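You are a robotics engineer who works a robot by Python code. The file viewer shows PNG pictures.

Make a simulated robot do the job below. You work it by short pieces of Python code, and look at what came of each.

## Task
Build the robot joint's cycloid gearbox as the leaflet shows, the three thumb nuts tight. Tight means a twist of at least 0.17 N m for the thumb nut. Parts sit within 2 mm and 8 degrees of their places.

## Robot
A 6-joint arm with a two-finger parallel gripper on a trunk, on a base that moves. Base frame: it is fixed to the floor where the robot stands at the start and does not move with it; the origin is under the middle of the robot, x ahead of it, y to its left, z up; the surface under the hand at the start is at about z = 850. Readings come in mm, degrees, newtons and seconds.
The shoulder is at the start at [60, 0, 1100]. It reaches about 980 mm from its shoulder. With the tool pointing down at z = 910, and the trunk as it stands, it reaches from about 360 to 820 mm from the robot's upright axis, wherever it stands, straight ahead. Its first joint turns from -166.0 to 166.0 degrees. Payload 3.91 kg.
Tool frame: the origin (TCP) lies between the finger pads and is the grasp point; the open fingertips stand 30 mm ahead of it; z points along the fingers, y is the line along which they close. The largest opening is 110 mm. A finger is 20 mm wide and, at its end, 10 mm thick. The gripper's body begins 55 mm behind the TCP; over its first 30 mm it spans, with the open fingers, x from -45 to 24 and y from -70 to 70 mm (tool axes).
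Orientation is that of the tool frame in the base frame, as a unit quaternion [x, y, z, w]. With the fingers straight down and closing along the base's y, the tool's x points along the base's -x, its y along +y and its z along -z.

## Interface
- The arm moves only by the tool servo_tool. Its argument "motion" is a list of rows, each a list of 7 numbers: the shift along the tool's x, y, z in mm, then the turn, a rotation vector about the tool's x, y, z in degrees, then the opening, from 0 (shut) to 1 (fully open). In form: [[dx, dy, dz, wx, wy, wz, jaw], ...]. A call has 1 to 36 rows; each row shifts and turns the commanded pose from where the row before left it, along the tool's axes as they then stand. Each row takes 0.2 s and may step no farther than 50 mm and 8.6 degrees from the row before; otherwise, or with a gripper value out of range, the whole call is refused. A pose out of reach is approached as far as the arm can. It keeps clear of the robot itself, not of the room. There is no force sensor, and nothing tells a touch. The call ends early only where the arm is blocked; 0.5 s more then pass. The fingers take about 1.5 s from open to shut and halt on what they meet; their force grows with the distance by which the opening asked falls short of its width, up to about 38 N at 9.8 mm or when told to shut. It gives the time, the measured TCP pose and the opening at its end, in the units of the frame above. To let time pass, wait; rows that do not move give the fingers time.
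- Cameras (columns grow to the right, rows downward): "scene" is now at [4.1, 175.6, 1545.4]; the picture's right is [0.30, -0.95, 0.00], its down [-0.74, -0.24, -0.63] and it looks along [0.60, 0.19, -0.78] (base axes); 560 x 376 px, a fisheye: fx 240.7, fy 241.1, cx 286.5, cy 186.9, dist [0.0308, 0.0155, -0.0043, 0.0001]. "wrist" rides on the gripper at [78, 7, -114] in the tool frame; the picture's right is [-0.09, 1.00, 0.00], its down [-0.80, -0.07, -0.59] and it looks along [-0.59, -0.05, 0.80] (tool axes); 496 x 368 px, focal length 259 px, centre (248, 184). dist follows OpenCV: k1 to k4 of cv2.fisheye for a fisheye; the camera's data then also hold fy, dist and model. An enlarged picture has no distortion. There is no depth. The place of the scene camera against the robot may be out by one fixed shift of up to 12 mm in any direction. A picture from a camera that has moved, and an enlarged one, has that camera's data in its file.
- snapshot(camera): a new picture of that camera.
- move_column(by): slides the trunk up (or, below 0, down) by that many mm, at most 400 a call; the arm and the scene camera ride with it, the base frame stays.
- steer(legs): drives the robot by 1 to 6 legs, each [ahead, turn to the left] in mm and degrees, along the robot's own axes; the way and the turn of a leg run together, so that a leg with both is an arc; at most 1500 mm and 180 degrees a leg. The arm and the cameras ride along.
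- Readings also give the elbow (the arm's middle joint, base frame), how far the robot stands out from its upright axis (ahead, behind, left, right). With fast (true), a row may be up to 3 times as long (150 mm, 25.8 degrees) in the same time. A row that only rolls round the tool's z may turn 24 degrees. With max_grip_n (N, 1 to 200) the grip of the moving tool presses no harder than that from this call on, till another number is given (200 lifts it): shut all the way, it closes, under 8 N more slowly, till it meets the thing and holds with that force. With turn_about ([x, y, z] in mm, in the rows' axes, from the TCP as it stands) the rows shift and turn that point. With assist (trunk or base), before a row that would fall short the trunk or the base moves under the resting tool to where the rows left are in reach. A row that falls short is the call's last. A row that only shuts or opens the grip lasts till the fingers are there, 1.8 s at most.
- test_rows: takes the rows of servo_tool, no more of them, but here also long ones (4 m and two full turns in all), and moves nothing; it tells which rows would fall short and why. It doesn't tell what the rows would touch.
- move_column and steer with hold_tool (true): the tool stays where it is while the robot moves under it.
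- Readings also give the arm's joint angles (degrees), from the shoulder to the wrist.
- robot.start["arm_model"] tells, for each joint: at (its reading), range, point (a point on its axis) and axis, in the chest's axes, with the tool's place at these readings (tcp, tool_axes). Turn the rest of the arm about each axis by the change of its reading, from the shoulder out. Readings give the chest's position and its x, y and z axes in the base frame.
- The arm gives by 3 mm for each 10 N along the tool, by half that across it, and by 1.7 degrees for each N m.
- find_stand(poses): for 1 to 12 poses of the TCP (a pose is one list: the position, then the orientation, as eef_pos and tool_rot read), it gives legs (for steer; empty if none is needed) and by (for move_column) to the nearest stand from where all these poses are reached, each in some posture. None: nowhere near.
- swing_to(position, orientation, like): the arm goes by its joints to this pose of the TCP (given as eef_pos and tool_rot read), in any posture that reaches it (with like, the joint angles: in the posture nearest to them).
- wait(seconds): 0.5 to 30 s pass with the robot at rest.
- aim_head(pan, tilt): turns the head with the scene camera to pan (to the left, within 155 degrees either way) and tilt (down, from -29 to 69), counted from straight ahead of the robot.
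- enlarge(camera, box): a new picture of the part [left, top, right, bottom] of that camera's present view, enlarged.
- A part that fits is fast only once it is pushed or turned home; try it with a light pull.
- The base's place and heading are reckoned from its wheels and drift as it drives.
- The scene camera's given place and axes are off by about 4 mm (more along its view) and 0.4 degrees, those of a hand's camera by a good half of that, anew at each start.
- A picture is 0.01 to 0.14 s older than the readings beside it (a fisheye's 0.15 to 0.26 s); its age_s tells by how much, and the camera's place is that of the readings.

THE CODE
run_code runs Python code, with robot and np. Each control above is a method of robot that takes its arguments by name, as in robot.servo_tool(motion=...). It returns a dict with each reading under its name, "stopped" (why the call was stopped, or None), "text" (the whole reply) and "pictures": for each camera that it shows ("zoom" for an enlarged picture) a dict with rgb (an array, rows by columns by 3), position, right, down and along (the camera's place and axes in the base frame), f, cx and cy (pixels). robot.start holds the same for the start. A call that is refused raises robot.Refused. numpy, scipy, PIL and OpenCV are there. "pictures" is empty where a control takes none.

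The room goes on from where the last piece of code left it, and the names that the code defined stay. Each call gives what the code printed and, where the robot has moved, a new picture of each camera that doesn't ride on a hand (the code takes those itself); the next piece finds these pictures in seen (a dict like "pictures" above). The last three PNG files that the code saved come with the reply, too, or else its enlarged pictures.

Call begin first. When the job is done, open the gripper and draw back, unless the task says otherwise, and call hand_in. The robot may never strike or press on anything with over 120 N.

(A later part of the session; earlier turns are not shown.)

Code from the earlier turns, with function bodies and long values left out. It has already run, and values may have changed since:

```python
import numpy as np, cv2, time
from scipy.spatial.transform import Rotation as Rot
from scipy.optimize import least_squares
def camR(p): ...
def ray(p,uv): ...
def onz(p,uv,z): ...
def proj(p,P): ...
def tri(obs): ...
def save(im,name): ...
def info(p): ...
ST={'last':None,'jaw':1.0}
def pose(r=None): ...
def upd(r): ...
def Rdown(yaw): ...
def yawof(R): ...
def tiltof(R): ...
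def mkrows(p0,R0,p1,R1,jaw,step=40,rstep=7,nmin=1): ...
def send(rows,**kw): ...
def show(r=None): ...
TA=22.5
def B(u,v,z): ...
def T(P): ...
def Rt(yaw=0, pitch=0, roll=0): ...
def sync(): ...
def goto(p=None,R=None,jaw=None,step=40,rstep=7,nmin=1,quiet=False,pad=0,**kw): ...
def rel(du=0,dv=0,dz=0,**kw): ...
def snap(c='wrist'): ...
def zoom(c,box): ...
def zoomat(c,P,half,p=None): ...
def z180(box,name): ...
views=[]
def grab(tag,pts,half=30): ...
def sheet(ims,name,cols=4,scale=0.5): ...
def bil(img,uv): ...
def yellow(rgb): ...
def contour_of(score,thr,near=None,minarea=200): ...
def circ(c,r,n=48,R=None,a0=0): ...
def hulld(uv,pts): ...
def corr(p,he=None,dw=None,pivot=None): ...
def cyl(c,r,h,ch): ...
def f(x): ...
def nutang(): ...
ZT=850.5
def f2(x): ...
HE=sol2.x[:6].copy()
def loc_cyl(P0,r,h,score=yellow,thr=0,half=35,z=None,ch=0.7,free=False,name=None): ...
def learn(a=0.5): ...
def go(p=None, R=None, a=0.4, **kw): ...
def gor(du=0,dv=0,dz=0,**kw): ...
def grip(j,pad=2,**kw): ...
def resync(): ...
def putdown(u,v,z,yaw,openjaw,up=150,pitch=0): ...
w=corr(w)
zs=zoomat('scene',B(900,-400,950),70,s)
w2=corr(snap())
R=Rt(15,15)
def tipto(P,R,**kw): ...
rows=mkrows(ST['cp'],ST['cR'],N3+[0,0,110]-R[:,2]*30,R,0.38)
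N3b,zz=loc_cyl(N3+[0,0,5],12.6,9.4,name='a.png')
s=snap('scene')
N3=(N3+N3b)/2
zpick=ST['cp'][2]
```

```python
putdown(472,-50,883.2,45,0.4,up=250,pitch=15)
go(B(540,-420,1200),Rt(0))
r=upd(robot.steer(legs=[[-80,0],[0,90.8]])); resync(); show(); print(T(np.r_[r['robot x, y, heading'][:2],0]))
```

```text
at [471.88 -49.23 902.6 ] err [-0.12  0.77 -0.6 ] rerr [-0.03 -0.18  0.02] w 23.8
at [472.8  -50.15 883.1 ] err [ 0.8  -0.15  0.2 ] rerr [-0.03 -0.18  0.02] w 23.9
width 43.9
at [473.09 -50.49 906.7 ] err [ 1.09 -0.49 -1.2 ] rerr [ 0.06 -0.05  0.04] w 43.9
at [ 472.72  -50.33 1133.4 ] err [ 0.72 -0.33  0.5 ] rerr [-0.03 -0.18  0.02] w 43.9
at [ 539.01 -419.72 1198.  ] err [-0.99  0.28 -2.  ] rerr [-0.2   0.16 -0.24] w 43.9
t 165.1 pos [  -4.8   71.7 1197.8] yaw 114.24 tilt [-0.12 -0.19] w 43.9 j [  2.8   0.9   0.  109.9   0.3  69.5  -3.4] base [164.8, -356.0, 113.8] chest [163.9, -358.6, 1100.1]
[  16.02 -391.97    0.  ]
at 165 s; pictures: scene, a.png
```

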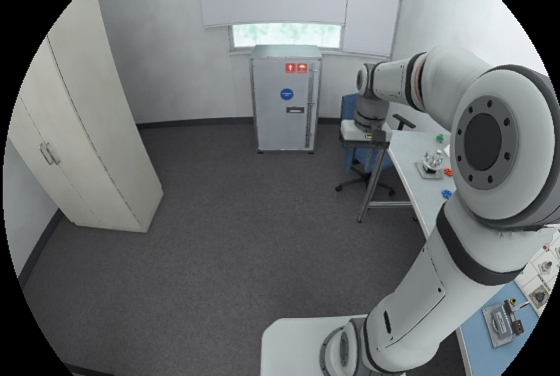

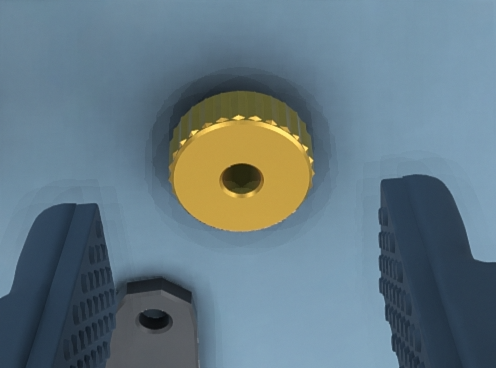

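```python
r=upd(robot.steer(legs=[[850,0],[0,-91.3]])); resync(); show(); print(T(np.r_[r['robot x, y, heading'][:2],0]))
s=snap('scene'); print(T(onz(s,[(200,255),(300,255)],850)))
```

```text
t 175.4 pos [ 254.9  589.2 1198.4] yaw 21.68 tilt [-0.38  0.16] w 43.9 j [  3.    0.9   0.  109.9   0.3  69.5  -3.6] base [-182.0, 440.7, 21.3] chest [-183.0, 440.8, 1099.9]
[  0.5 476.8   0. ]
[[402.01 911.24 850.  ]
 [403.83 572.97 850.  ]]
at 175 s; pictures: scene
```

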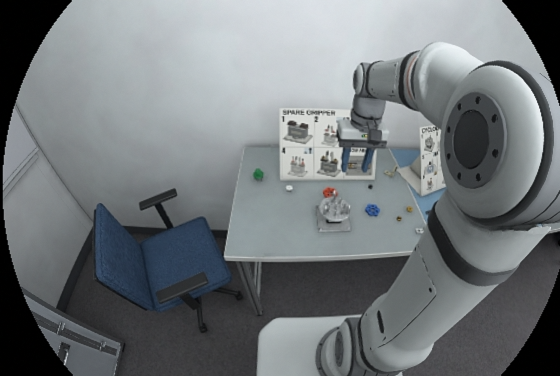

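```python
r=upd(robot.steer(legs=[[60,0]])); resync(); show(); print(T(np.r_[r['robot x, y, heading'][:2],0]))
go(B(530,465,1120),Rt(0),jaw=1)
w=corr(snap()); save(w,'w.png')
s=snap('scene'); zs=zoomat('scene',B(545,460,910),30,s); save(zs,'a.png')
zw=zoomat('wrist',B(545,460,920),65,w); save(zw,'b.png')
```

```text
t 176.9 pos [ 313.8  606.9 1198.7] yaw 21.43 tilt [-0.27  0.18] w 43.9 j [  3.    0.9   0.  109.9   0.3  69.5  -3.6] base [-123.9, 463.2, 21.0] chest [-127.4, 460.0, 1099.7]
[ 62.79 475.36   0.  ]
at [ 528.91  464.99 1118.9 ] err [-1.09 -0.01 -1.1 ] rerr [ 0.    0.   -0.01] w 109.6
at 178 s; pictures: scene, w.png, a.png, b.png
```

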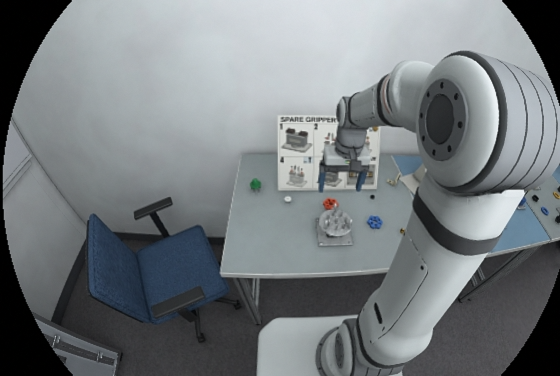

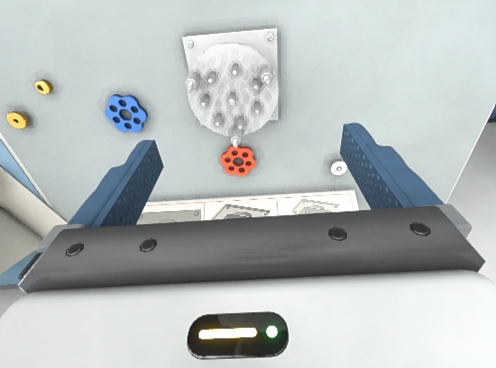

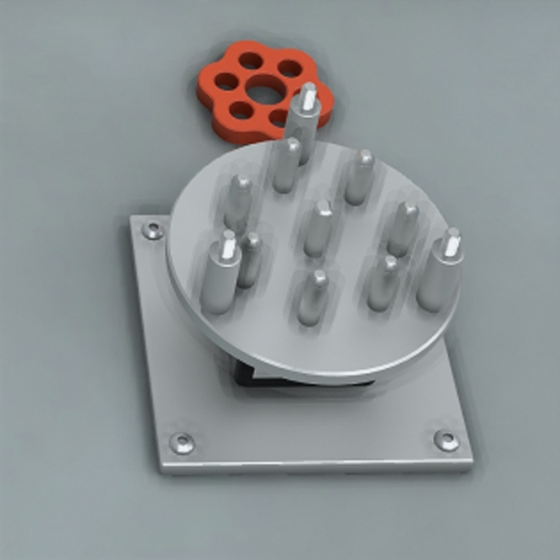

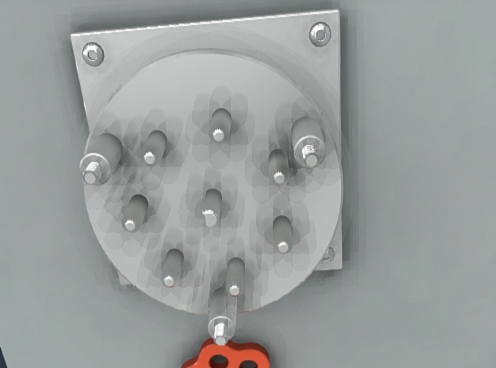

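```python
pw=dict(A=(218,134),B=(279,177),C=(283,247),D=(234,290),E=(168,281),F=(130,225),G=(149,158),O=(209,215),S1=(91,177),S2=(311,160),S3=(220,340))
ps=dict(A=(320,276),B=(254,238),C=(242,180),D=(293,144),E=(366,155),F=(411,207),G=(391,261),O=(324,206),S1=(455,234),S2=(229,235),S3=(309,88))
for k in pw:
    X,res=tri([(corr(zw),pw[k]),(zs,ps[k])]); print(k,T(X),res)
go(B(535,458,1050),Rt(0))
w=corr(snap()); save(w,'w.png')
zw2=zoomat('wrist',B(545,455,945),75,w); save(zw2,'a.png')
zw3=zoomat('wrist',B(545,455,945),25,w); save(zw3,'b.png')
```

```text
A [519.34 450.97 939.7 ] [0.85 0.85]
B [536.31 472.3  940.77] [1.01 1.01]
C [564.62 472.07 939.01] [1.03 1.03]
D [581.65 450.1  938.69] [1.2 1.2]
E [575.97 422.97 937.62] [0.95 0.95]
F [551.2  411.22 937.06] [1.17 1.17]
G [526.   423.8  938.35] [0.88 0.88]
O [548.02 444.49 943.02] [0.54 0.54]
S1 [527.34 403.21 951.7 ] [1.25 1.25]
S2 [527.3  484.23 954.83] [0.75 0.75]
S3 [597.31 443.06 952.71] [0.98 0.98]
at [ 534.37  457.53 1048.8 ] err [-0.63 -0.47 -1.2 ] rerr [ 0.25  0.07 -0.13] w 109.6
at 179 s; pictures: scene, w.png, a.png, b.png
```

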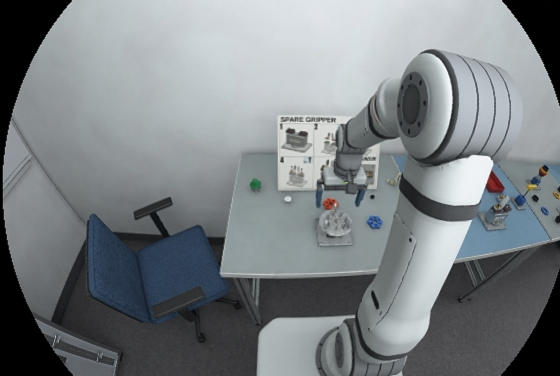

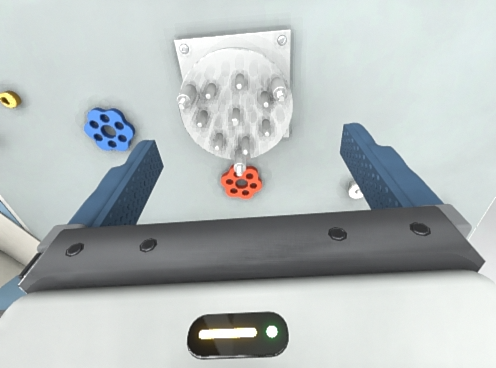

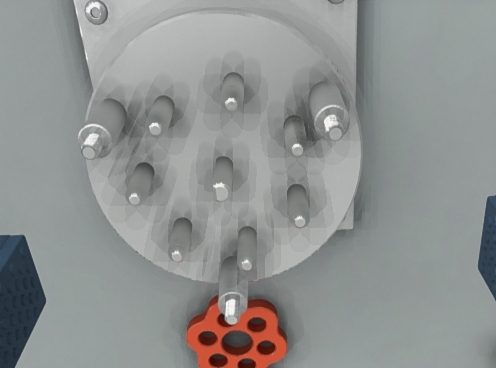

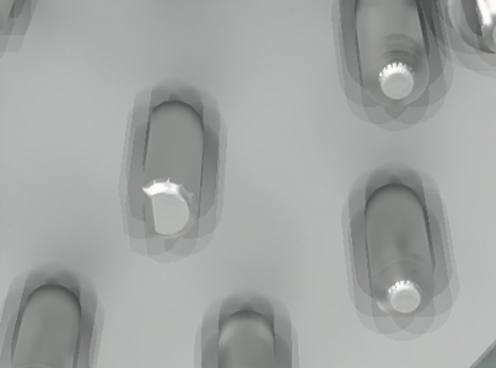

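```python
lib6=r'''
def hires(box,c='wrist',S=6,w=None):
    w=w or snap(c); H,W=w['rgb'].shape[:2]
    l,t,r,b=box; l=int(max(0,np.floor(l))); t=int(max(0,np.floor(t))); r=int(min(W,np.ceil(r))); b=int(min(H,np.ceil(b)))
    tw,th=int(W//S),int(H//S)
    nx=int(max(1,np.ceil((r-l-4)/(tw-4)))); ny=int(max(1,np.ceil((b-t-4)/(th-4))))
    xs=np.linspace(l,r-tw,nx) if nx>1 else [min(max((l+r-tw)/2,0),W-tw)]
    ys=np.linspace(t,b-th,ny) if ny>1 else [min(max((t+b-th)/2,0),H-th)]
    f=w['f']*S; cx=(w['cx']-l)*S; cy=(w['cy']-t)*S; sz=((r-l)*S,(b-t)*S)
    acc=np.zeros((sz[1],sz[0],3)); wt=np.zeros((sz[1],sz[0]))
    for y in ys:
        for x in xs:
            x=int(round(x)); y=int(round(y))
            z=zoom(c,[x,y,x+tw,y+th]); k=f/z['f']
            M=np.array([[k,0,cx-k*z['cx']+0.5*k-0.5],[0,k,cy-k*z['cy']+0.5*k-0.5]])
            im=cv2.warpAffine(z['rgb'].astype(np.float32),M,sz,flags=cv2.INTER_CUBIC,borderMode=cv2.BORDER_REPLICATE)
            h_,w_=z['rgb'].shape[:2]; wx=np.minimum(np.arange(w_)+1,np.arange(w_)[::-1]+1).clip(0,24); wy=np.minimum(np.arange(h_)+1,np.arange(h_)[::-1]+1).clip(0,24)
            m=cv2.warpAffine(np.outer(wy,wx).astype(np.float32),M,sz)
            ov=(m>20)&(wt>20)
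            if ov.sum()>200:
                g=(acc[ov]/wt[ov][:,None]).mean(0)/im[ov].mean(0); im=im*g
            acc+=im*m[...,None]; wt+=m
    out=dict(w); out['rgb']=np.clip(acc/np.maximum(wt,1e-6)[...,None],0,255).astype(np.uint8); out['f']=f; out['cx']=cx-0.5; out['cy']=cy-0.5
    out['r']=ST['last']; out['cp']=ST['cp'].copy(); out['cR']=ST['cR'].copy()
    return out
def hires_at(pts,margin=8,S=6,ymax=225):
    w=snap(); uv=proj(corr(w),np.atleast_2d(pts))
    return hires([uv[:,0].min()-margin,uv[:,1].min()-margin,uv[:,0].max()+margin,min(ymax,uv[:,1].max()+margin)],w=w,S=S)
def draw(p,curves,name=None,col=(255,0,255),scale=1.0,pts=None,closed=True):
    im=np.ascontiguousarray(p['rgb']).copy()
    for c in curves:
        cc=col
        if isinstance(c,tuple): c,cc=c
        uv=proj(p,c); cv2.polylines(im,[np.round(uv*16).astype(np.int32).reshape(-1,1,2)],closed,cc,1,cv2.LINE_AA,4)
    if pts is not None:
        for q in pts: cv2.circle(im,(int(round(q[0])),int(round(q[1]))),1,(0,255,0),-1)
    if scale!=1: im=cv2.resize(im,None,fx=scale,fy=scale,interpolation=cv2.INTER_AREA if scale<1 else cv2.INTER_CUBIC)
    if name: save(im,name)
    return im
def sheet(ims,name,cols=4,scale=0.5):
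    ims=[cv2.resize(i['rgb'] if isinstance(i,dict) else i,None,fx=scale,fy=scale,interpolation=cv2.INTER_AREA) for i in ims]
    h=max(i.shape[0] for i in ims); w=max(i.shape[1] for i in ims)
    rows=(len(ims)+cols-1)//cols
    S=np.zeros((rows*h,cols*w,3),np.uint8)
    for k,i in enumerate(ims): S[(k//cols)*h:(k//cols)*h+i.shape[0],(k%cols)*w:(k%cols)*w+i.shape[1]]=i
    save(S,name)
'''
open('lib6.py','w').write(lib6); exec(lib6)
GC=B(550.5,443.5,0)
gpts=np.vstack([circ(GC+[0,0,955],52),circ(GC+[0,0,912],52)])
gv=[]
t=time.time()
for yaw,off,z in [(0,8,1010),(45,8,1010),(90,8,1010),(135,8,1020),(-45,8,1010),(-90,8,1010),(-135,8,1020),(0,40,1060),(0,-5,1000)]:
    R=Rt(yaw)
    if yaw==-45: go(GC+[0,0,1030],Rt(0))
    if z==1060: go(GC+[0,0,1040],Rt(0))
    go(GC+[0,0,z]-R[:,0]*off,R)
    gv.append(hires_at(gpts))
print(time.time()-t)
save(gv[0],'a.png'); save(gv[2],'b.png'); save(gv[5],'c.png')
```

```text
at [ 558.98  443.01 1010.4 ] err [ 0.48 -0.49  0.4 ] rerr [ 0.25  0.07 -0.13] w 109.6
at [ 555.18  449.78 1009.7 ] err [-0.97  0.62 -0.3 ] rerr [-0.25  0.07  0.33] w 109.6
at [ 550.34  451.68 1011.4 ] err [-0.16  0.18  1.4 ] rerr [-0.19 -0.13  0.09] w 109.6
at [ 544.35  449.5  1020.3 ] err [-0.49  0.34  0.3 ] rerr [-0.1   0.06  0.01] w 109.6
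at [ 551.18  442.45 1029.5 ] err [ 0.68 -1.05 -0.5 ] rerr [-0.07  0.25 -0.24] w 109.6
at [ 556.39  437.8  1010.2 ] err [ 0.24 -0.04  0.2 ] rerr [-0.1   0.06  0.13] w 109.6
at [ 550.37  435.54 1010.4 ] err [-0.13  0.04  0.4 ] rerr [-0.03 -0.16 -0.33] w 109.6
at [ 543.7   437.22 1020.  ] err [-1.14 -0.63  0.  ] rerr [-0.16  0.2   0.17] w 109.6
at [ 551.01  442.85 1039.  ] err [ 0.51 -0.65 -1.  ] rerr [ 0.05 -0.36  0.23] w 109.6
at [ 590.24  442.94 1058.6 ] err [-0.26 -0.56 -1.4 ] rerr [-0.02 -0.11 -0.13] w 109.6
at [ 545.02  444.57 1001.1 ] err [-0.48  1.07  1.1 ] rerr [ 0.07 -0.25 -0.01] w 109.6
158.2813651561737
at 201 s; pictures: scene, a.png, b.png, c.png
```

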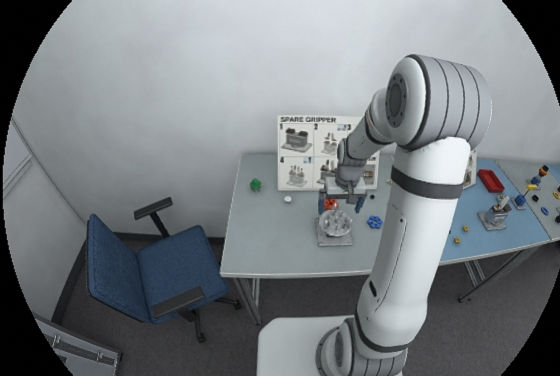

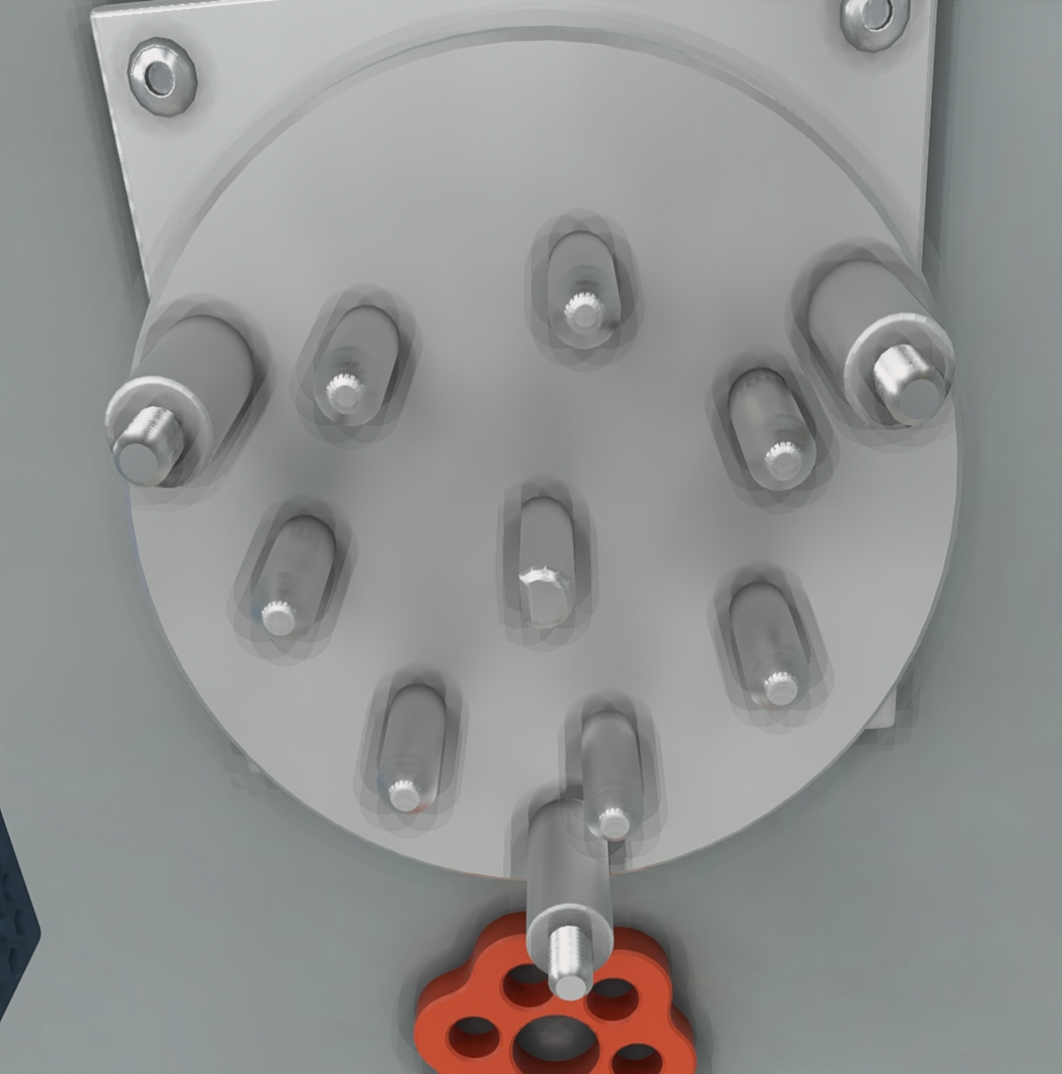

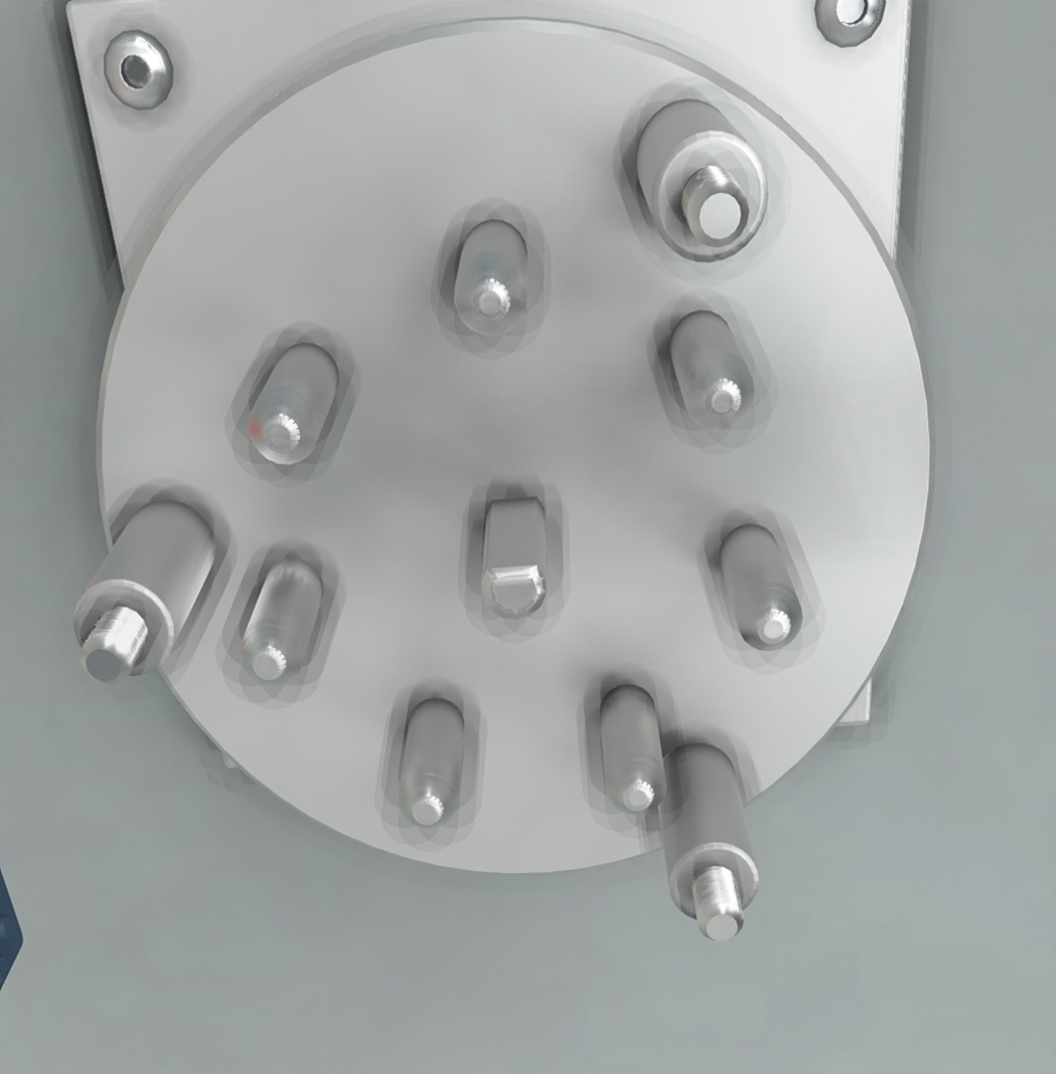

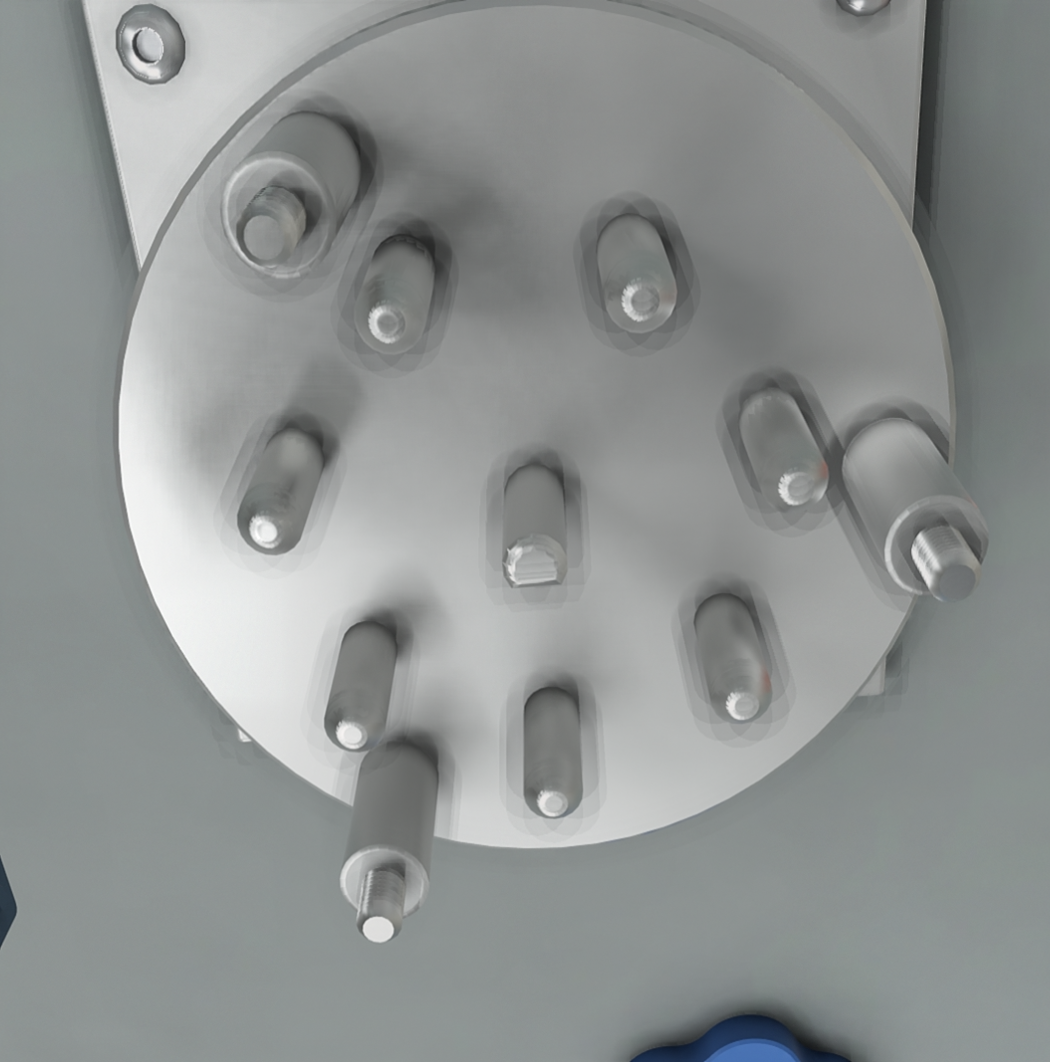

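```python
pk={0:dict(A=(584,315),B=(783,463),C=(781,691),D=(615,825),E=(404,797),F=(277,620),G=(343,396),S1=(137,463),S2=(923,399),S3=(571,987),P1=(158,430),P2=(899,369),P3=(570,940)),
2:dict(F=(490,301),G=(722,399),A=(773,626),B=(638,796),C=(427,810),D=(267,665),E=(280,435),S1=(720,215),S2=(721,926),S3=(103,664),P1=(712,195),P2=(714,882),P3=(124,621)),
5:dict(B=(385,324),C=(641,301),D=(795,490),E=(741,706),F=(552,803),G=(350,735),A=(263,531),S2=(264,238),S3=(954,581),S1=(378,929))}
names=list(pk[0])
X0=np.array([tri([(corr(gv[i]),pk[i][n]) for i in pk if n in pk[i]])[0] for n in names])
def f(x):
    X=x[:39].reshape(-1,3); out=[]
    for k,i in enumerate(pk):
        dw=x[39+6*k:45+6*k]; q=corr(gv[i],HE,dw,pose(gv[i]['r'])[0])
        for n in pk[i]: out.append(proj(q,X[names.index(n)])-pk[i][n])
        out.append(dw/[.45,.45,.45,.12,.12,.12])
    return np.concatenate(out)
s=least_squares(f,np.r_[X0.ravel(),np.zeros(18)])
X=T(s.x[:39].reshape(-1,3)); c=X[:7].mean(0); print(c,X[7:10].mean(0),s.cost); print(s.x[39:].reshape(-1,6))
for n,p in zip(names,X): print(n,p,'r %.2f a %.2f'%(np.hypot(*(p-c)[:2]),np.degrees(np.arctan2(p[1]-c[1],p[0]-c[0]))))
```

```text
[552.04 444.29 937.78] [552.14 444.39 951.64] 18.42333753660015
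[[-0.09 -0.13 -0.38 -0.01  0.08 -0.08]
 [-0.4  -0.01  0.28  0.02  0.    0.02]
 [ 0.49  0.14  0.1  -0.01 -0.08  0.05]]
A [520.97 451.77 937.53] r 31.96 a 166.47
B [538.5  473.18 937.84] r 31.90 a 115.11
C [566.32 472.92 937.73] r 31.99 a 63.49
D [583.19 451.05 938.13] r 31.87 a 12.24
E [576.72 424.14 937.87] r 31.86 a -39.24
F [551.72 412.35 937.65] r 31.94 a -90.58
G [526.88 424.63 937.69] r 31.94 a -142.00
S1 [528.23 403.95 951.58] r 46.84 a -120.55
S2 [529.19 485.38 951.78] r 47.02 a 119.08
S3 [598.99 443.82 951.57] r 46.95 a -0.57
P1 [527.95 403.94 940.14] r 47.00 a -120.83
P2 [528.9  485.19 940.85] r 46.99 a 119.50
P3 [599.32 443.68 939.43] r 47.28 a -0.74
at 201 s; pictures: none, as the robot has not moved
```

```python
lib7=r'''
def prep(p,sig=1.0,key='g',fn=None):
    if key not in p:
        f=p['rgb'].astype(np.float32)
        im=f.mean(2) if fn is None else fn(f)
        p[key]=cv2.GaussianBlur(im.astype(np.float32),(0,0),sig)
    return p[key]
def normals(uv,closed=True):
    t=np.roll(uv,-1,0)-np.roll(uv,1,0) if closed else np.gradient(uv,axis=0)
    n=np.c_[t[:,1],-t[:,0]]; n/=np.maximum(np.linalg.norm(n,axis=1,keepdims=True),1e-9)
    if closed and np.sum(n*(uv-uv.mean(0)))*1<0: n=-n
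    return n
def edgesearch(img,uv,n,k,pol=0,minG=1.0,prox=None):
    s=np.arange(-k-1,k+1.01,0.5); S=uv[:,None,:]+s[None,:,None]*n[:,None,:]
    t=np.c_[-n[:,1],n[:,0]][:,None,:]
    if img.ndim==2:
        v=(bil(img,S)+bil(img,S+t)+bil(img,S-t))/3; g=(v[:,2:]-v[:,:-2]); g=np.abs(g) if pol==0 else g*pol
    else:
        v=np.stack([(bil(img[...,c],S)+bil(img[...,c],S+t)+bil(img[...,c],S-t))/3 for c in range(img.shape[2])],-1); g=np.linalg.norm(v[:,2:]-v[:,:-2],axis=-1)/np.sqrt(img.shape[2])
    s=s[1:-1]
    pk=np.zeros_like(g,bool); pk[:,1:-1]=(g[:,1:-1]>=g[:,:-2])&(g[:,1:-1]>g[:,2:])
    wgt=np.exp(-0.5*(s/(prox or k))**2)
    sc=np.where(pk,g*wgt,-1); j=sc.argmax(1); i=np.arange(len(uv)); j=j.clip(1,len(s)-2)
    a,b,c=g[i,j-1],g[i,j],g[i,j+1]; d=s[j]+0.5*np.clip(0.5*(a-c)/np.minimum(a-2*b+c,-1e-6),-1,1)
    H,W=img.shape[:2]; e=uv+d[:,None]*n
    ok=(sc[i,j]>0)&(b>minG)&(e[:,0]>3)&(e[:,0]<W-4)&(e[:,1]>3)&(e[:,1]<H-4)
    return e,ok,b
def pol(c,r,a,z): return np.array([c[0]+r*np.cos(np.radians(a)),c[1]+r*np.sin(np.radians(a)),z])
'''
open('lib7.py','w').write(lib7); exec(lib7)
# G params: cx,cy,phase(base deg), Rring, zpin, rpintop, Rpost, zstud, rstud, zpost, rpost, zplate, rplate, rpin
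def gcurves(g):
    c=g[:2]; out=[]
    for k in range(7): out.append(('pin',circ(pol(c,g[3],g[2]-90+k*360/7,g[4]),g[5],16)))
    for k in range(3):
        out.append(('stud',circ(pol(c,g[6],g[2]+k*120,g[7]),g[8],24)))
        out.append(('post',circ(pol(c,g[6],g[2]+k*120,g[9]),g[10],32)))
    out.append(('plate',circ(np.r_[c,g[11]],g[12],120)))
    for k in range(7): out.append(('pinbase',circ(pol(c,32,g[2]-90+k*360/7,g[11]),g[13],24)))
    return out
g0=np.r_[B(552.08,444.33,0)[:2],TA-0.6,32,937.7,1.3,47,951.6,2.1,940.3,6,910,56,4]
dws=np.zeros((9,6))
for k,i in enumerate(pk): dws[i]=s.x[39+6*k:45+6*k]
q=corr(gv[0],HE,dws[0],pose(gv[0]['r'])[0]); draw(q,[c for n,c in gcurves(g0)],'a.png')
q=corr(gv[3],HE,dws[3],pose(gv[3]['r'])[0]); draw(q,[c for n,c in gcurves(g0)],'b.png');
```

```text
at 201 s; pictures: a.png, b.png
```

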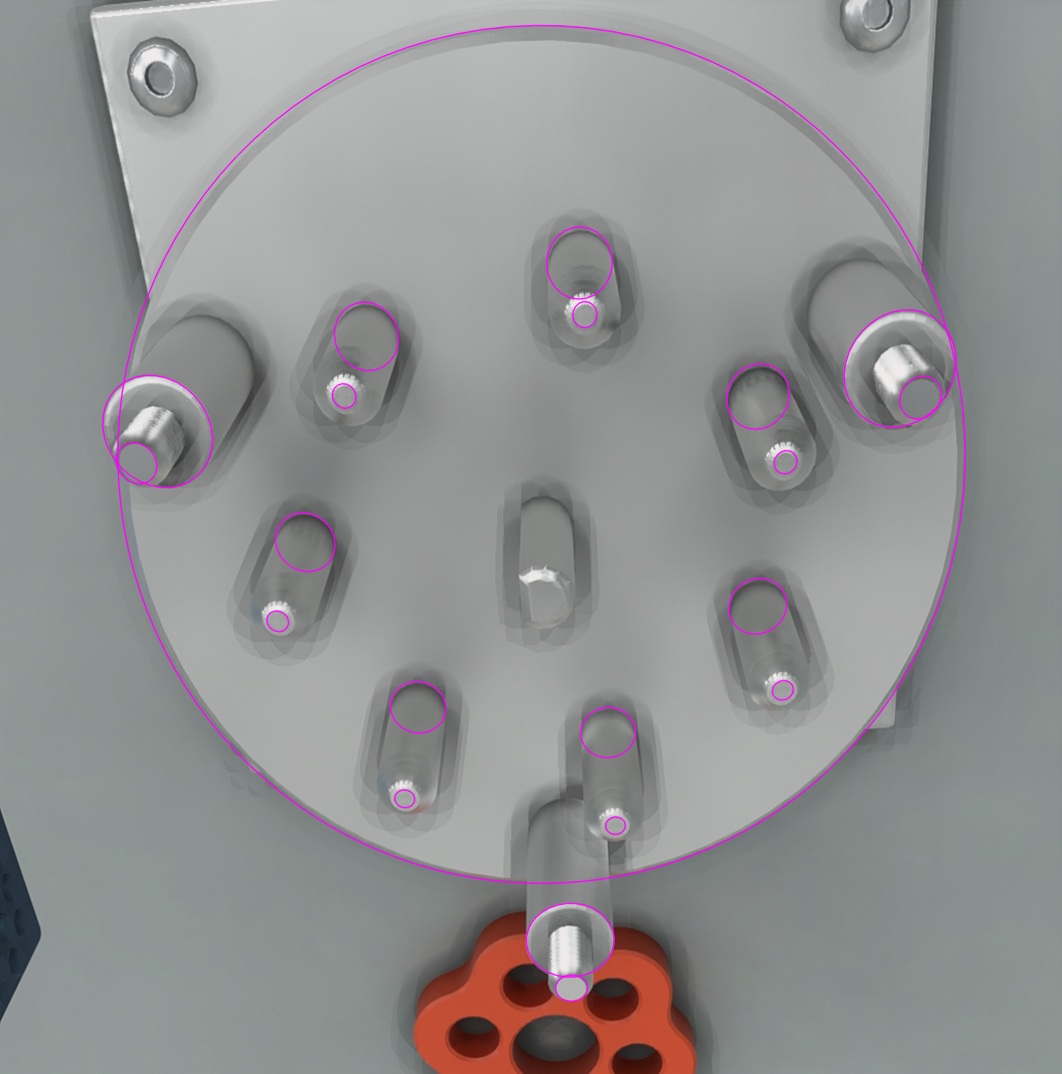

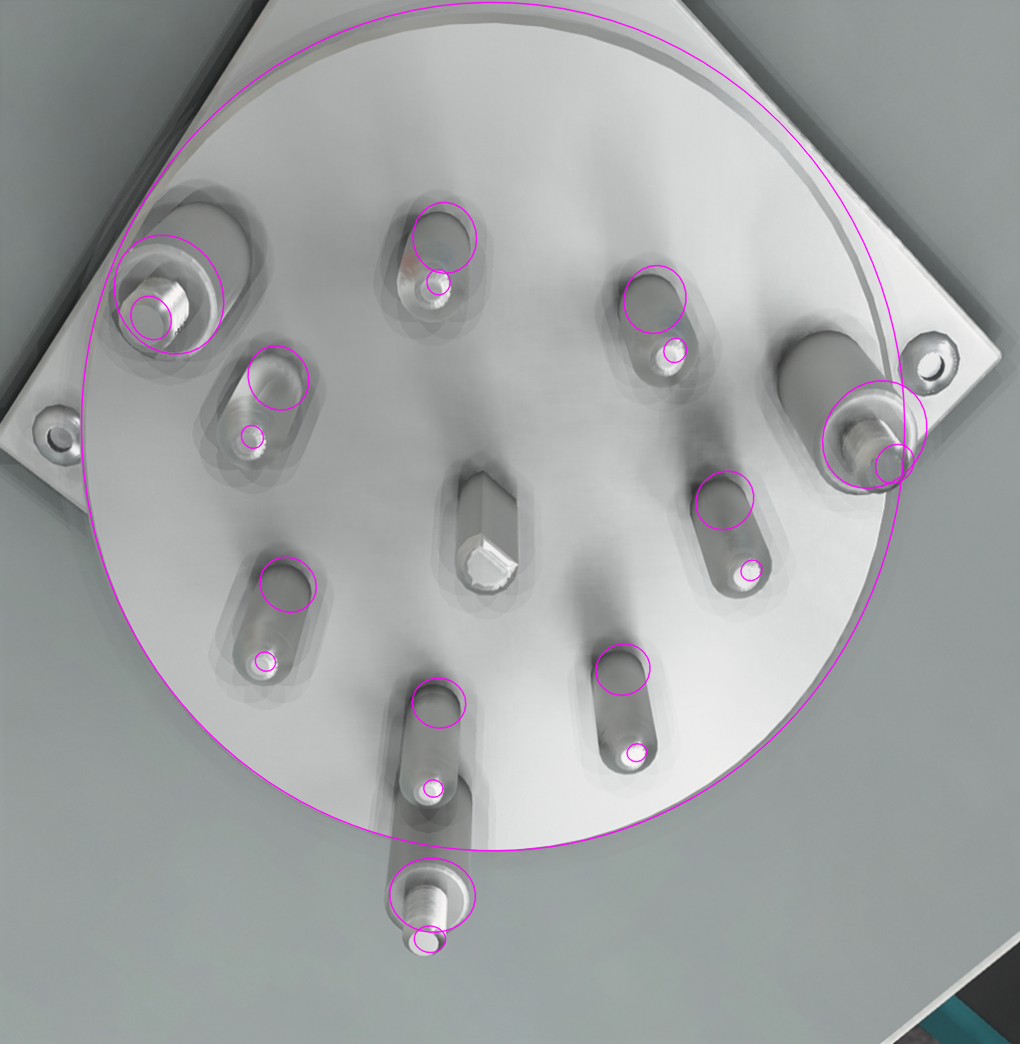

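```python
lib8=r'''
def gcurves(g):
    c=g[:2]; out=[]
    for k in range(7): out.append(('pin',circ(pol(c,g[3],g[2]-90+k*360/7,g[4]),g[5],16)))
    for k in range(3):
        out.append(('stud',circ(pol(c,g[6],g[2]+k*120,g[7]),g[8],24)))
        out.append(('post',circ(pol(c,g[6],g[2]+k*120,g[9]),g[10],32)))
    out.append(('plate',circ(np.r_[c,g[11]],g[12],120)))
    for k in range(7): out.append(('pinbase',circ(pol(c,32,g[2]-90+k*360/7,g[11]),g[13],24)))
    for k in range(3): out.append(('pinbase',circ(pol(c,47,g[2]+k*120,g[11]),6,32)))
    return out
def gsel(q,cs):
    uvs=[];ns=[];ms=[]
    for n,c in cs:
        uv=proj(q,c); uvs.append(uv); ns.append(normals(uv)); m=np.ones(len(c),bool)
        if n=='pinbase':
            o=c-c.mean(0); d=q['position']-c.mean(0); d[2]=0; m=(o@d)/np.linalg.norm(o,axis=1)/np.linalg.norm(d)>0.3
        ms.append(m)
    return np.vstack(uvs),np.vstack(ns),np.concatenate(ms)
def bestshift(img,uv,n,rng=16,cap=12):
    gy,gx=np.gradient(img); best=[]
    sh=np.array([(a,b) for a in range(-rng,rng+1) for b in range(-rng,rng+1)],float)
    S=uv[None]+sh[:,None]; sc=np.minimum(np.abs(bil(gx,S)*n[:,0]+bil(gy,S)*n[:,1]),cap/2).mean(1)
    return sh[sc.argmax()]
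'''
open('lib8.py','w').write(lib8); exec(lib8)
g=g0.copy(); g[11]=911; g[12]=55.2; g[10]=5.8; he=HE.copy()
piv=[pose(v['r'])[0] for v in gv]
for it,k in enumerate([7,5,3,2.5,2.5]):
    E=[]
    for i,v in enumerate(gv):
        q=corr(v,he,dws[i],piv[i]); uv,n,m=gsel(q,gcurves(g)); img=prep(v)
        if it==0: sh=bestshift(img,uv[m],n[m]); uv=uv+sh; print(i,sh)
        e,ok,b=edgesearch(img,uv,n,k,minG=1.5); ok&=m; E.append((e[ok],n[ok],ok))
    def f(x):
        g=x[:14]; he=x[14:20]; P=np.vstack([c for _,c in gcurves(g)]); out=[]
        for i,v in enumerate(gv):
            dw=x[20+6*i:26+6*i]; e,n,ok=E[i]
            r=((proj(corr(v,he,dw,piv[i]),P[ok])-e)*n).sum(1)
            r=np.sign(r)*np.sqrt(np.log1p((r/1.0)**2)); out.append(r*0.6); out.append(dw/[.45,.45,.45,.12,.12,.12])
        out.append((he-HE)/[.6,.4,.4,.1,.14,.17]); out.append([(he-HE)[:3]@[0,-0.59,0.8]/0.1,(g[3]-32)/0.05,(g[6]-47)/0.05])
        return np.concatenate(out)
    s=least_squares(f,np.r_[g,he,dws.ravel()],x_scale='jac',max_nfev=12); g=s.x[:14]; he=s.x[14:20]; dws=s.x[20:].reshape(-1,6)
    print(k,s.cost,T(np.r_[g[:2],0]),g[2]-TA,g[3:],he)
print(dws); print(np.sqrt(np.diag(np.linalg.inv(s.jac.T@s.jac)))[:20])
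draw(corr(gv[3],he,dws[3],piv[3]),[c for n,c in gcurves(g)],'b.png'); draw(corr(gv[8],he,dws[8],piv[8]),[c for n,c in gcurves(g)],'a.png');
```

```text
0 [-1. -1.]
1 [  8. -13.]
2 [0. 0.]
3 [-6.  3.]
4 [-2. -3.]
5 [ 1. -1.]
6 [-10.   5.]
7 [-6.  4.]
8 [  1. -12.]
7 1021.6294110368776 [551.63 444.37   0.  ] -0.5972614784521504 [ 32.02 937.95   1.58  47.03 951.27   2.   940.02   5.95 910.05  54.96   3.97] [-0.42 -2.32  5.19 -0.3   0.   -0.09]
5 600.564201692849 [551.59 444.39   0.  ] -0.5649340679120982 [ 31.93 937.92   1.64  47.05 951.1    1.99 939.91   5.98 909.85  54.96   3.99] [-0.3  -2.32  5.19 -0.28 -0.01 -0.12]
3 341.0897779796322 [551.61 444.41   0.  ] -0.5522784384602524 [ 31.88 937.95   1.64  47.04 951.07   1.98 939.87   5.99 909.73  54.97   4.  ] [-0.29 -2.25  5.24 -0.25 -0.01 -0.13]
2.5 278.11012617747645 [551.61 444.41   0.  ] -0.5472962993147519 [ 31.86 937.96   1.62  47.04 951.06   1.98 939.87   5.99 909.69  54.98   4.  ] [-0.28 -2.22  5.26 -0.24 -0.02 -0.13]
2.5 279.100587723394 [551.61 444.41   0.  ] -0.5471904437664783 [ 31.85 937.97   1.61  47.04 951.05   1.98 939.87   5.99 909.68  54.98   4.  ] [-0.28 -2.21  5.27 -0.24 -0.02 -0.13]
[[-0.54 -0.63 -0.09 -0.01  0.13  0.01]
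 [ 1.26  0.87 -0.16 -0.03 -0.09 -0.01]
 [-0.59 -0.06  0.05 -0.04 -0.01  0.03]
 [-0.08 -0.93  0.18 -0.02 -0.01 -0.02]
 [-0.76  0.11  0.78  0.02 -0.03 -0.07]
 [-0.29 -0.17 -0.11 -0.05  0.06  0.04]
 [ 0.4   0.11  0.16 -0.07  0.03 -0.1 ]
 [-0.72  0.44 -0.41 -0.02  0.07  0.02]
 [ 1.31  0.27 -0.39 -0.12  0.05  0.06]]
[0.16 0.16 0.15 0.02 0.2  0.01 0.02 0.2  0.01 0.2  0.01 0.2  0.02 0.01 0.23 0.15 0.13 0.04 0.09 0.12]
at 201 s; pictures: b.png, a.png
```

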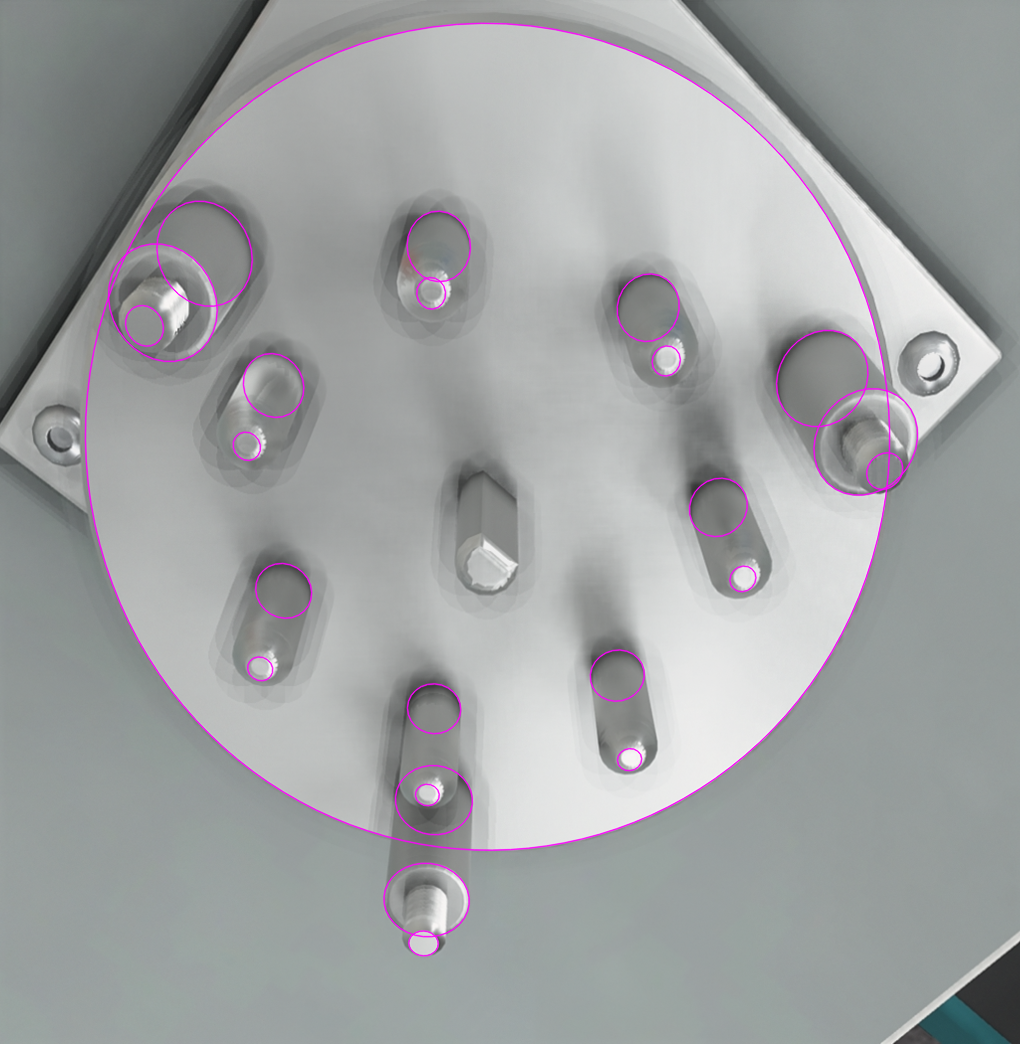

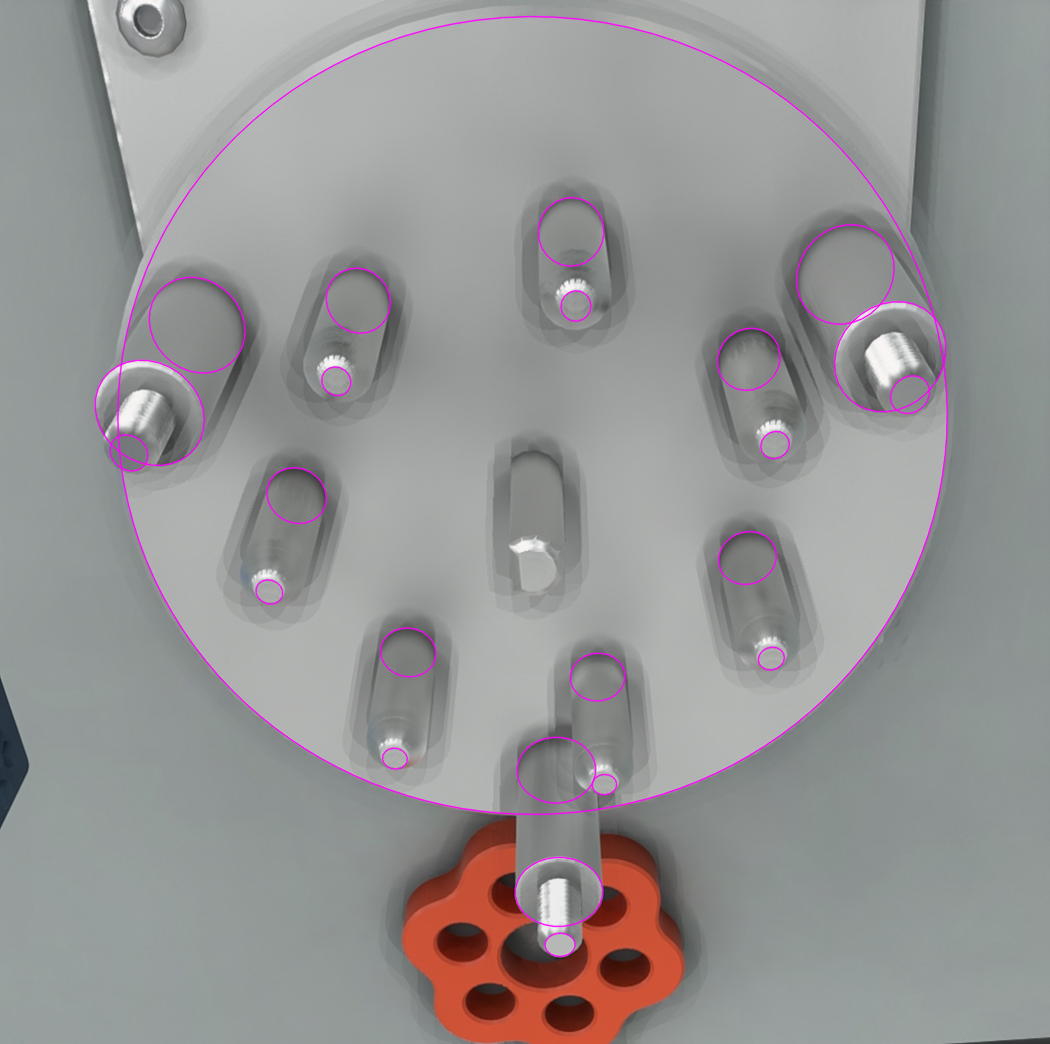

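```python
HE=he.copy(); G=g.copy(); G[3]=31.9
np.save('HE.npy',HE); np.save('G.npy',G)
# nominal camera in tool frame
Ts=[]
for v in gv+[dict(vv['w'],r=vv['r']) for vv in views]:
    p,R=pose(v['r']); Ts.append(np.r_[R.T@(v['position']-p),Rot.from_matrix(R.T@camR(v)).as_rotvec()])
Ts=np.array(Ts); print(Ts.mean(0),Ts.std(0)*[1,1,1,57,57,57])
lib9=r'''
def setcam():
    global CP,CR
    R0=Rot.from_rotvec(TC0[3:]).as_matrix(); CP=TC0[:3]+R0@HE[:3]; CR=R0@Rot.from_rotvec(np.radians(HE[3:])).as_matrix()
def intool(p):
    q=dict(p); q['position']=CP.copy(); q['right'],q['down'],q['along']=CR.T; return q
def toolof(q):
    R=camR(q)@CR.T; return q['position']-R@CP,R
def fitview(v,cs,ks=(7,4,2.5,2.5),mask=None,name=None,shift=True,verbose=True,sig=(.8,.8,.6,.12,.12,.12)):
    S=v['f']/259.3/6; img=prep(v,max(0.7,S)); piv=pose(v['r'])[0]; dw=np.zeros(6); P=np.vstack([c for _,c in cs]); sig=np.array(sig)
    for it,k in enumerate(ks):
        q=corr(v,HE,dw,piv); uv,n,m=gsel(q,cs); H,W=img.shape
        m&=(uv[:,0]>5)&(uv[:,0]<W-6)&(uv[:,1]>5)&(uv[:,1]<H-6)
        if mask is not None:
            ii=np.round(uv).astype(int); m&=~mask[ii[:,1].clip(0,H-1),ii[:,0].clip(0,W-1)]
        if it==0 and shift: uv=uv+bestshift(img,uv[m],n[m],int(22*S))
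        e,ok,b=edgesearch(img,uv,n,max(k*S,1.5),minG=1.5); ok&=m
        def f(x):
            r=((proj(corr(v,HE,x,piv),P[ok])-e[ok])*n[ok]).sum(1)/max(S,0.7)
            return np.r_[0.6*np.sign(r)*np.sqrt(np.log1p(r**2)),x/sig]
        if it==0:
            f0=lambda x:np.r_[0.3*((proj(corr(v,HE,x,piv),P[ok])-e[ok])*n[ok]).sum(1)/S/2,x/sig]
            dw=least_squares(f0,dw,loss='soft_l1').x
        s=least_squares(f,dw); dw=s.x
    q=corr(v,HE,dw,piv); p,R=toolof(q); r=((proj(q,P[ok])-e[ok])*n[ok]).sum(1)
    q['tp']=p; q['tR']=R; q['inl']=int((np.abs(r)<1.2*max(S,.7)).sum()); q['n']=int(m.sum())
    if verbose: print('true',T(p),'yaw %.2f'%((yawof(R)-TA+180)%360-180),'tilt',np.degrees(T(R[:,2]))[:2],'| true-cmd',T(p-v['cp']),'true-read',T(p-piv),'inl %d/%d'%(q['inl'],q['n']))
    if name: draw(q,[c for _,c in cs],name)
    return q
'''
open('lib9.py','w').write(lib9); exec(lib9)
TC0=Ts.mean(0); setcam(); print(CP)
GC=np.r_[G[:2],0]; gpts=np.vstack([circ(GC+[0,0,951],51),circ(GC+[0,0,910],55)])
res=[]
for z in [1000,997,994,991,988,1000,988,1000,988]:
    go(GC+[0,0,z],Rt(0),a=0,quiet=True,step=6)
    v=hires_at(gpts,margin=2,S=3); q=fitview(v,gcurves(G)); res.append(T(q['tp']-v['cp']))
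print(np.mean(res,0),np.std(res,0))
```

```text
[  78.28    7.65 -114.07   -0.48   -0.53    1.6 ] [1.   1.38 0.71 0.09 0.08 0.08]
[  76.96    7.26 -108.52]
true [552.42 444.84 999.76] yaw -0.03 tilt [0.27 0.07] | true-cmd [ 0.81  0.43 -0.24] true-read [ 0.7   1.09 -0.14] inl 405/509
true [552.74 444.8  996.72] yaw -0.04 tilt [-0.3   0.06] | true-cmd [ 1.14  0.39 -0.28] true-read [-1.05  0.73 -1.08] inl 413/509
true [552.66 444.8  994.49] yaw -0.04 tilt [-0.27  0.07] | true-cmd [1.05 0.39 0.49] true-read [ 1.13 -0.86  0.19] inl 402/509
true [552.67 444.83 991.3 ] yaw -0.03 tilt [-0.29  0.07] | true-cmd [1.06 0.43 0.3 ] true-read [-0.79  1.05  0.6 ] inl 403/509
true [552.59 444.84 988.09] yaw -0.02 tilt [-0.3   0.09] | true-cmd [0.98 0.43 0.09] true-read [-0.04  0.71 -0.91] inl 395/504
true [ 551.47  444.89 1000.7 ] yaw -0.03 tilt [-0.21  0.08] | true-cmd [-0.13  0.48  0.7 ] true-read [0.52 0.61 0.2 ] inl 409/509
true [551.83 444.91 988.03] yaw -0.03 tilt [-0.31  0.09] | true-cmd [0.23 0.5  0.03] true-read [ 0.44 -0.16  0.63] inl 386/502
true [ 552.05  444.93 1000.62] yaw -0.04 tilt [-0.2   0.09] | true-cmd [0.44 0.52 0.62] true-read [ 1.1  -0.65  0.52] inl 412/504
true [551.54 444.98 988.63] yaw -0.03 tilt [-0.28  0.08] | true-cmd [-0.07  0.57  0.63] true-read [ 0.2   1.08 -1.07] inl 400/509
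[0.61 0.46 0.26] [0.48 0.06 0.36]
at 207 s; pictures: scene, 520_zoom.png, 521_zoom.png, 522_zoom.png
```

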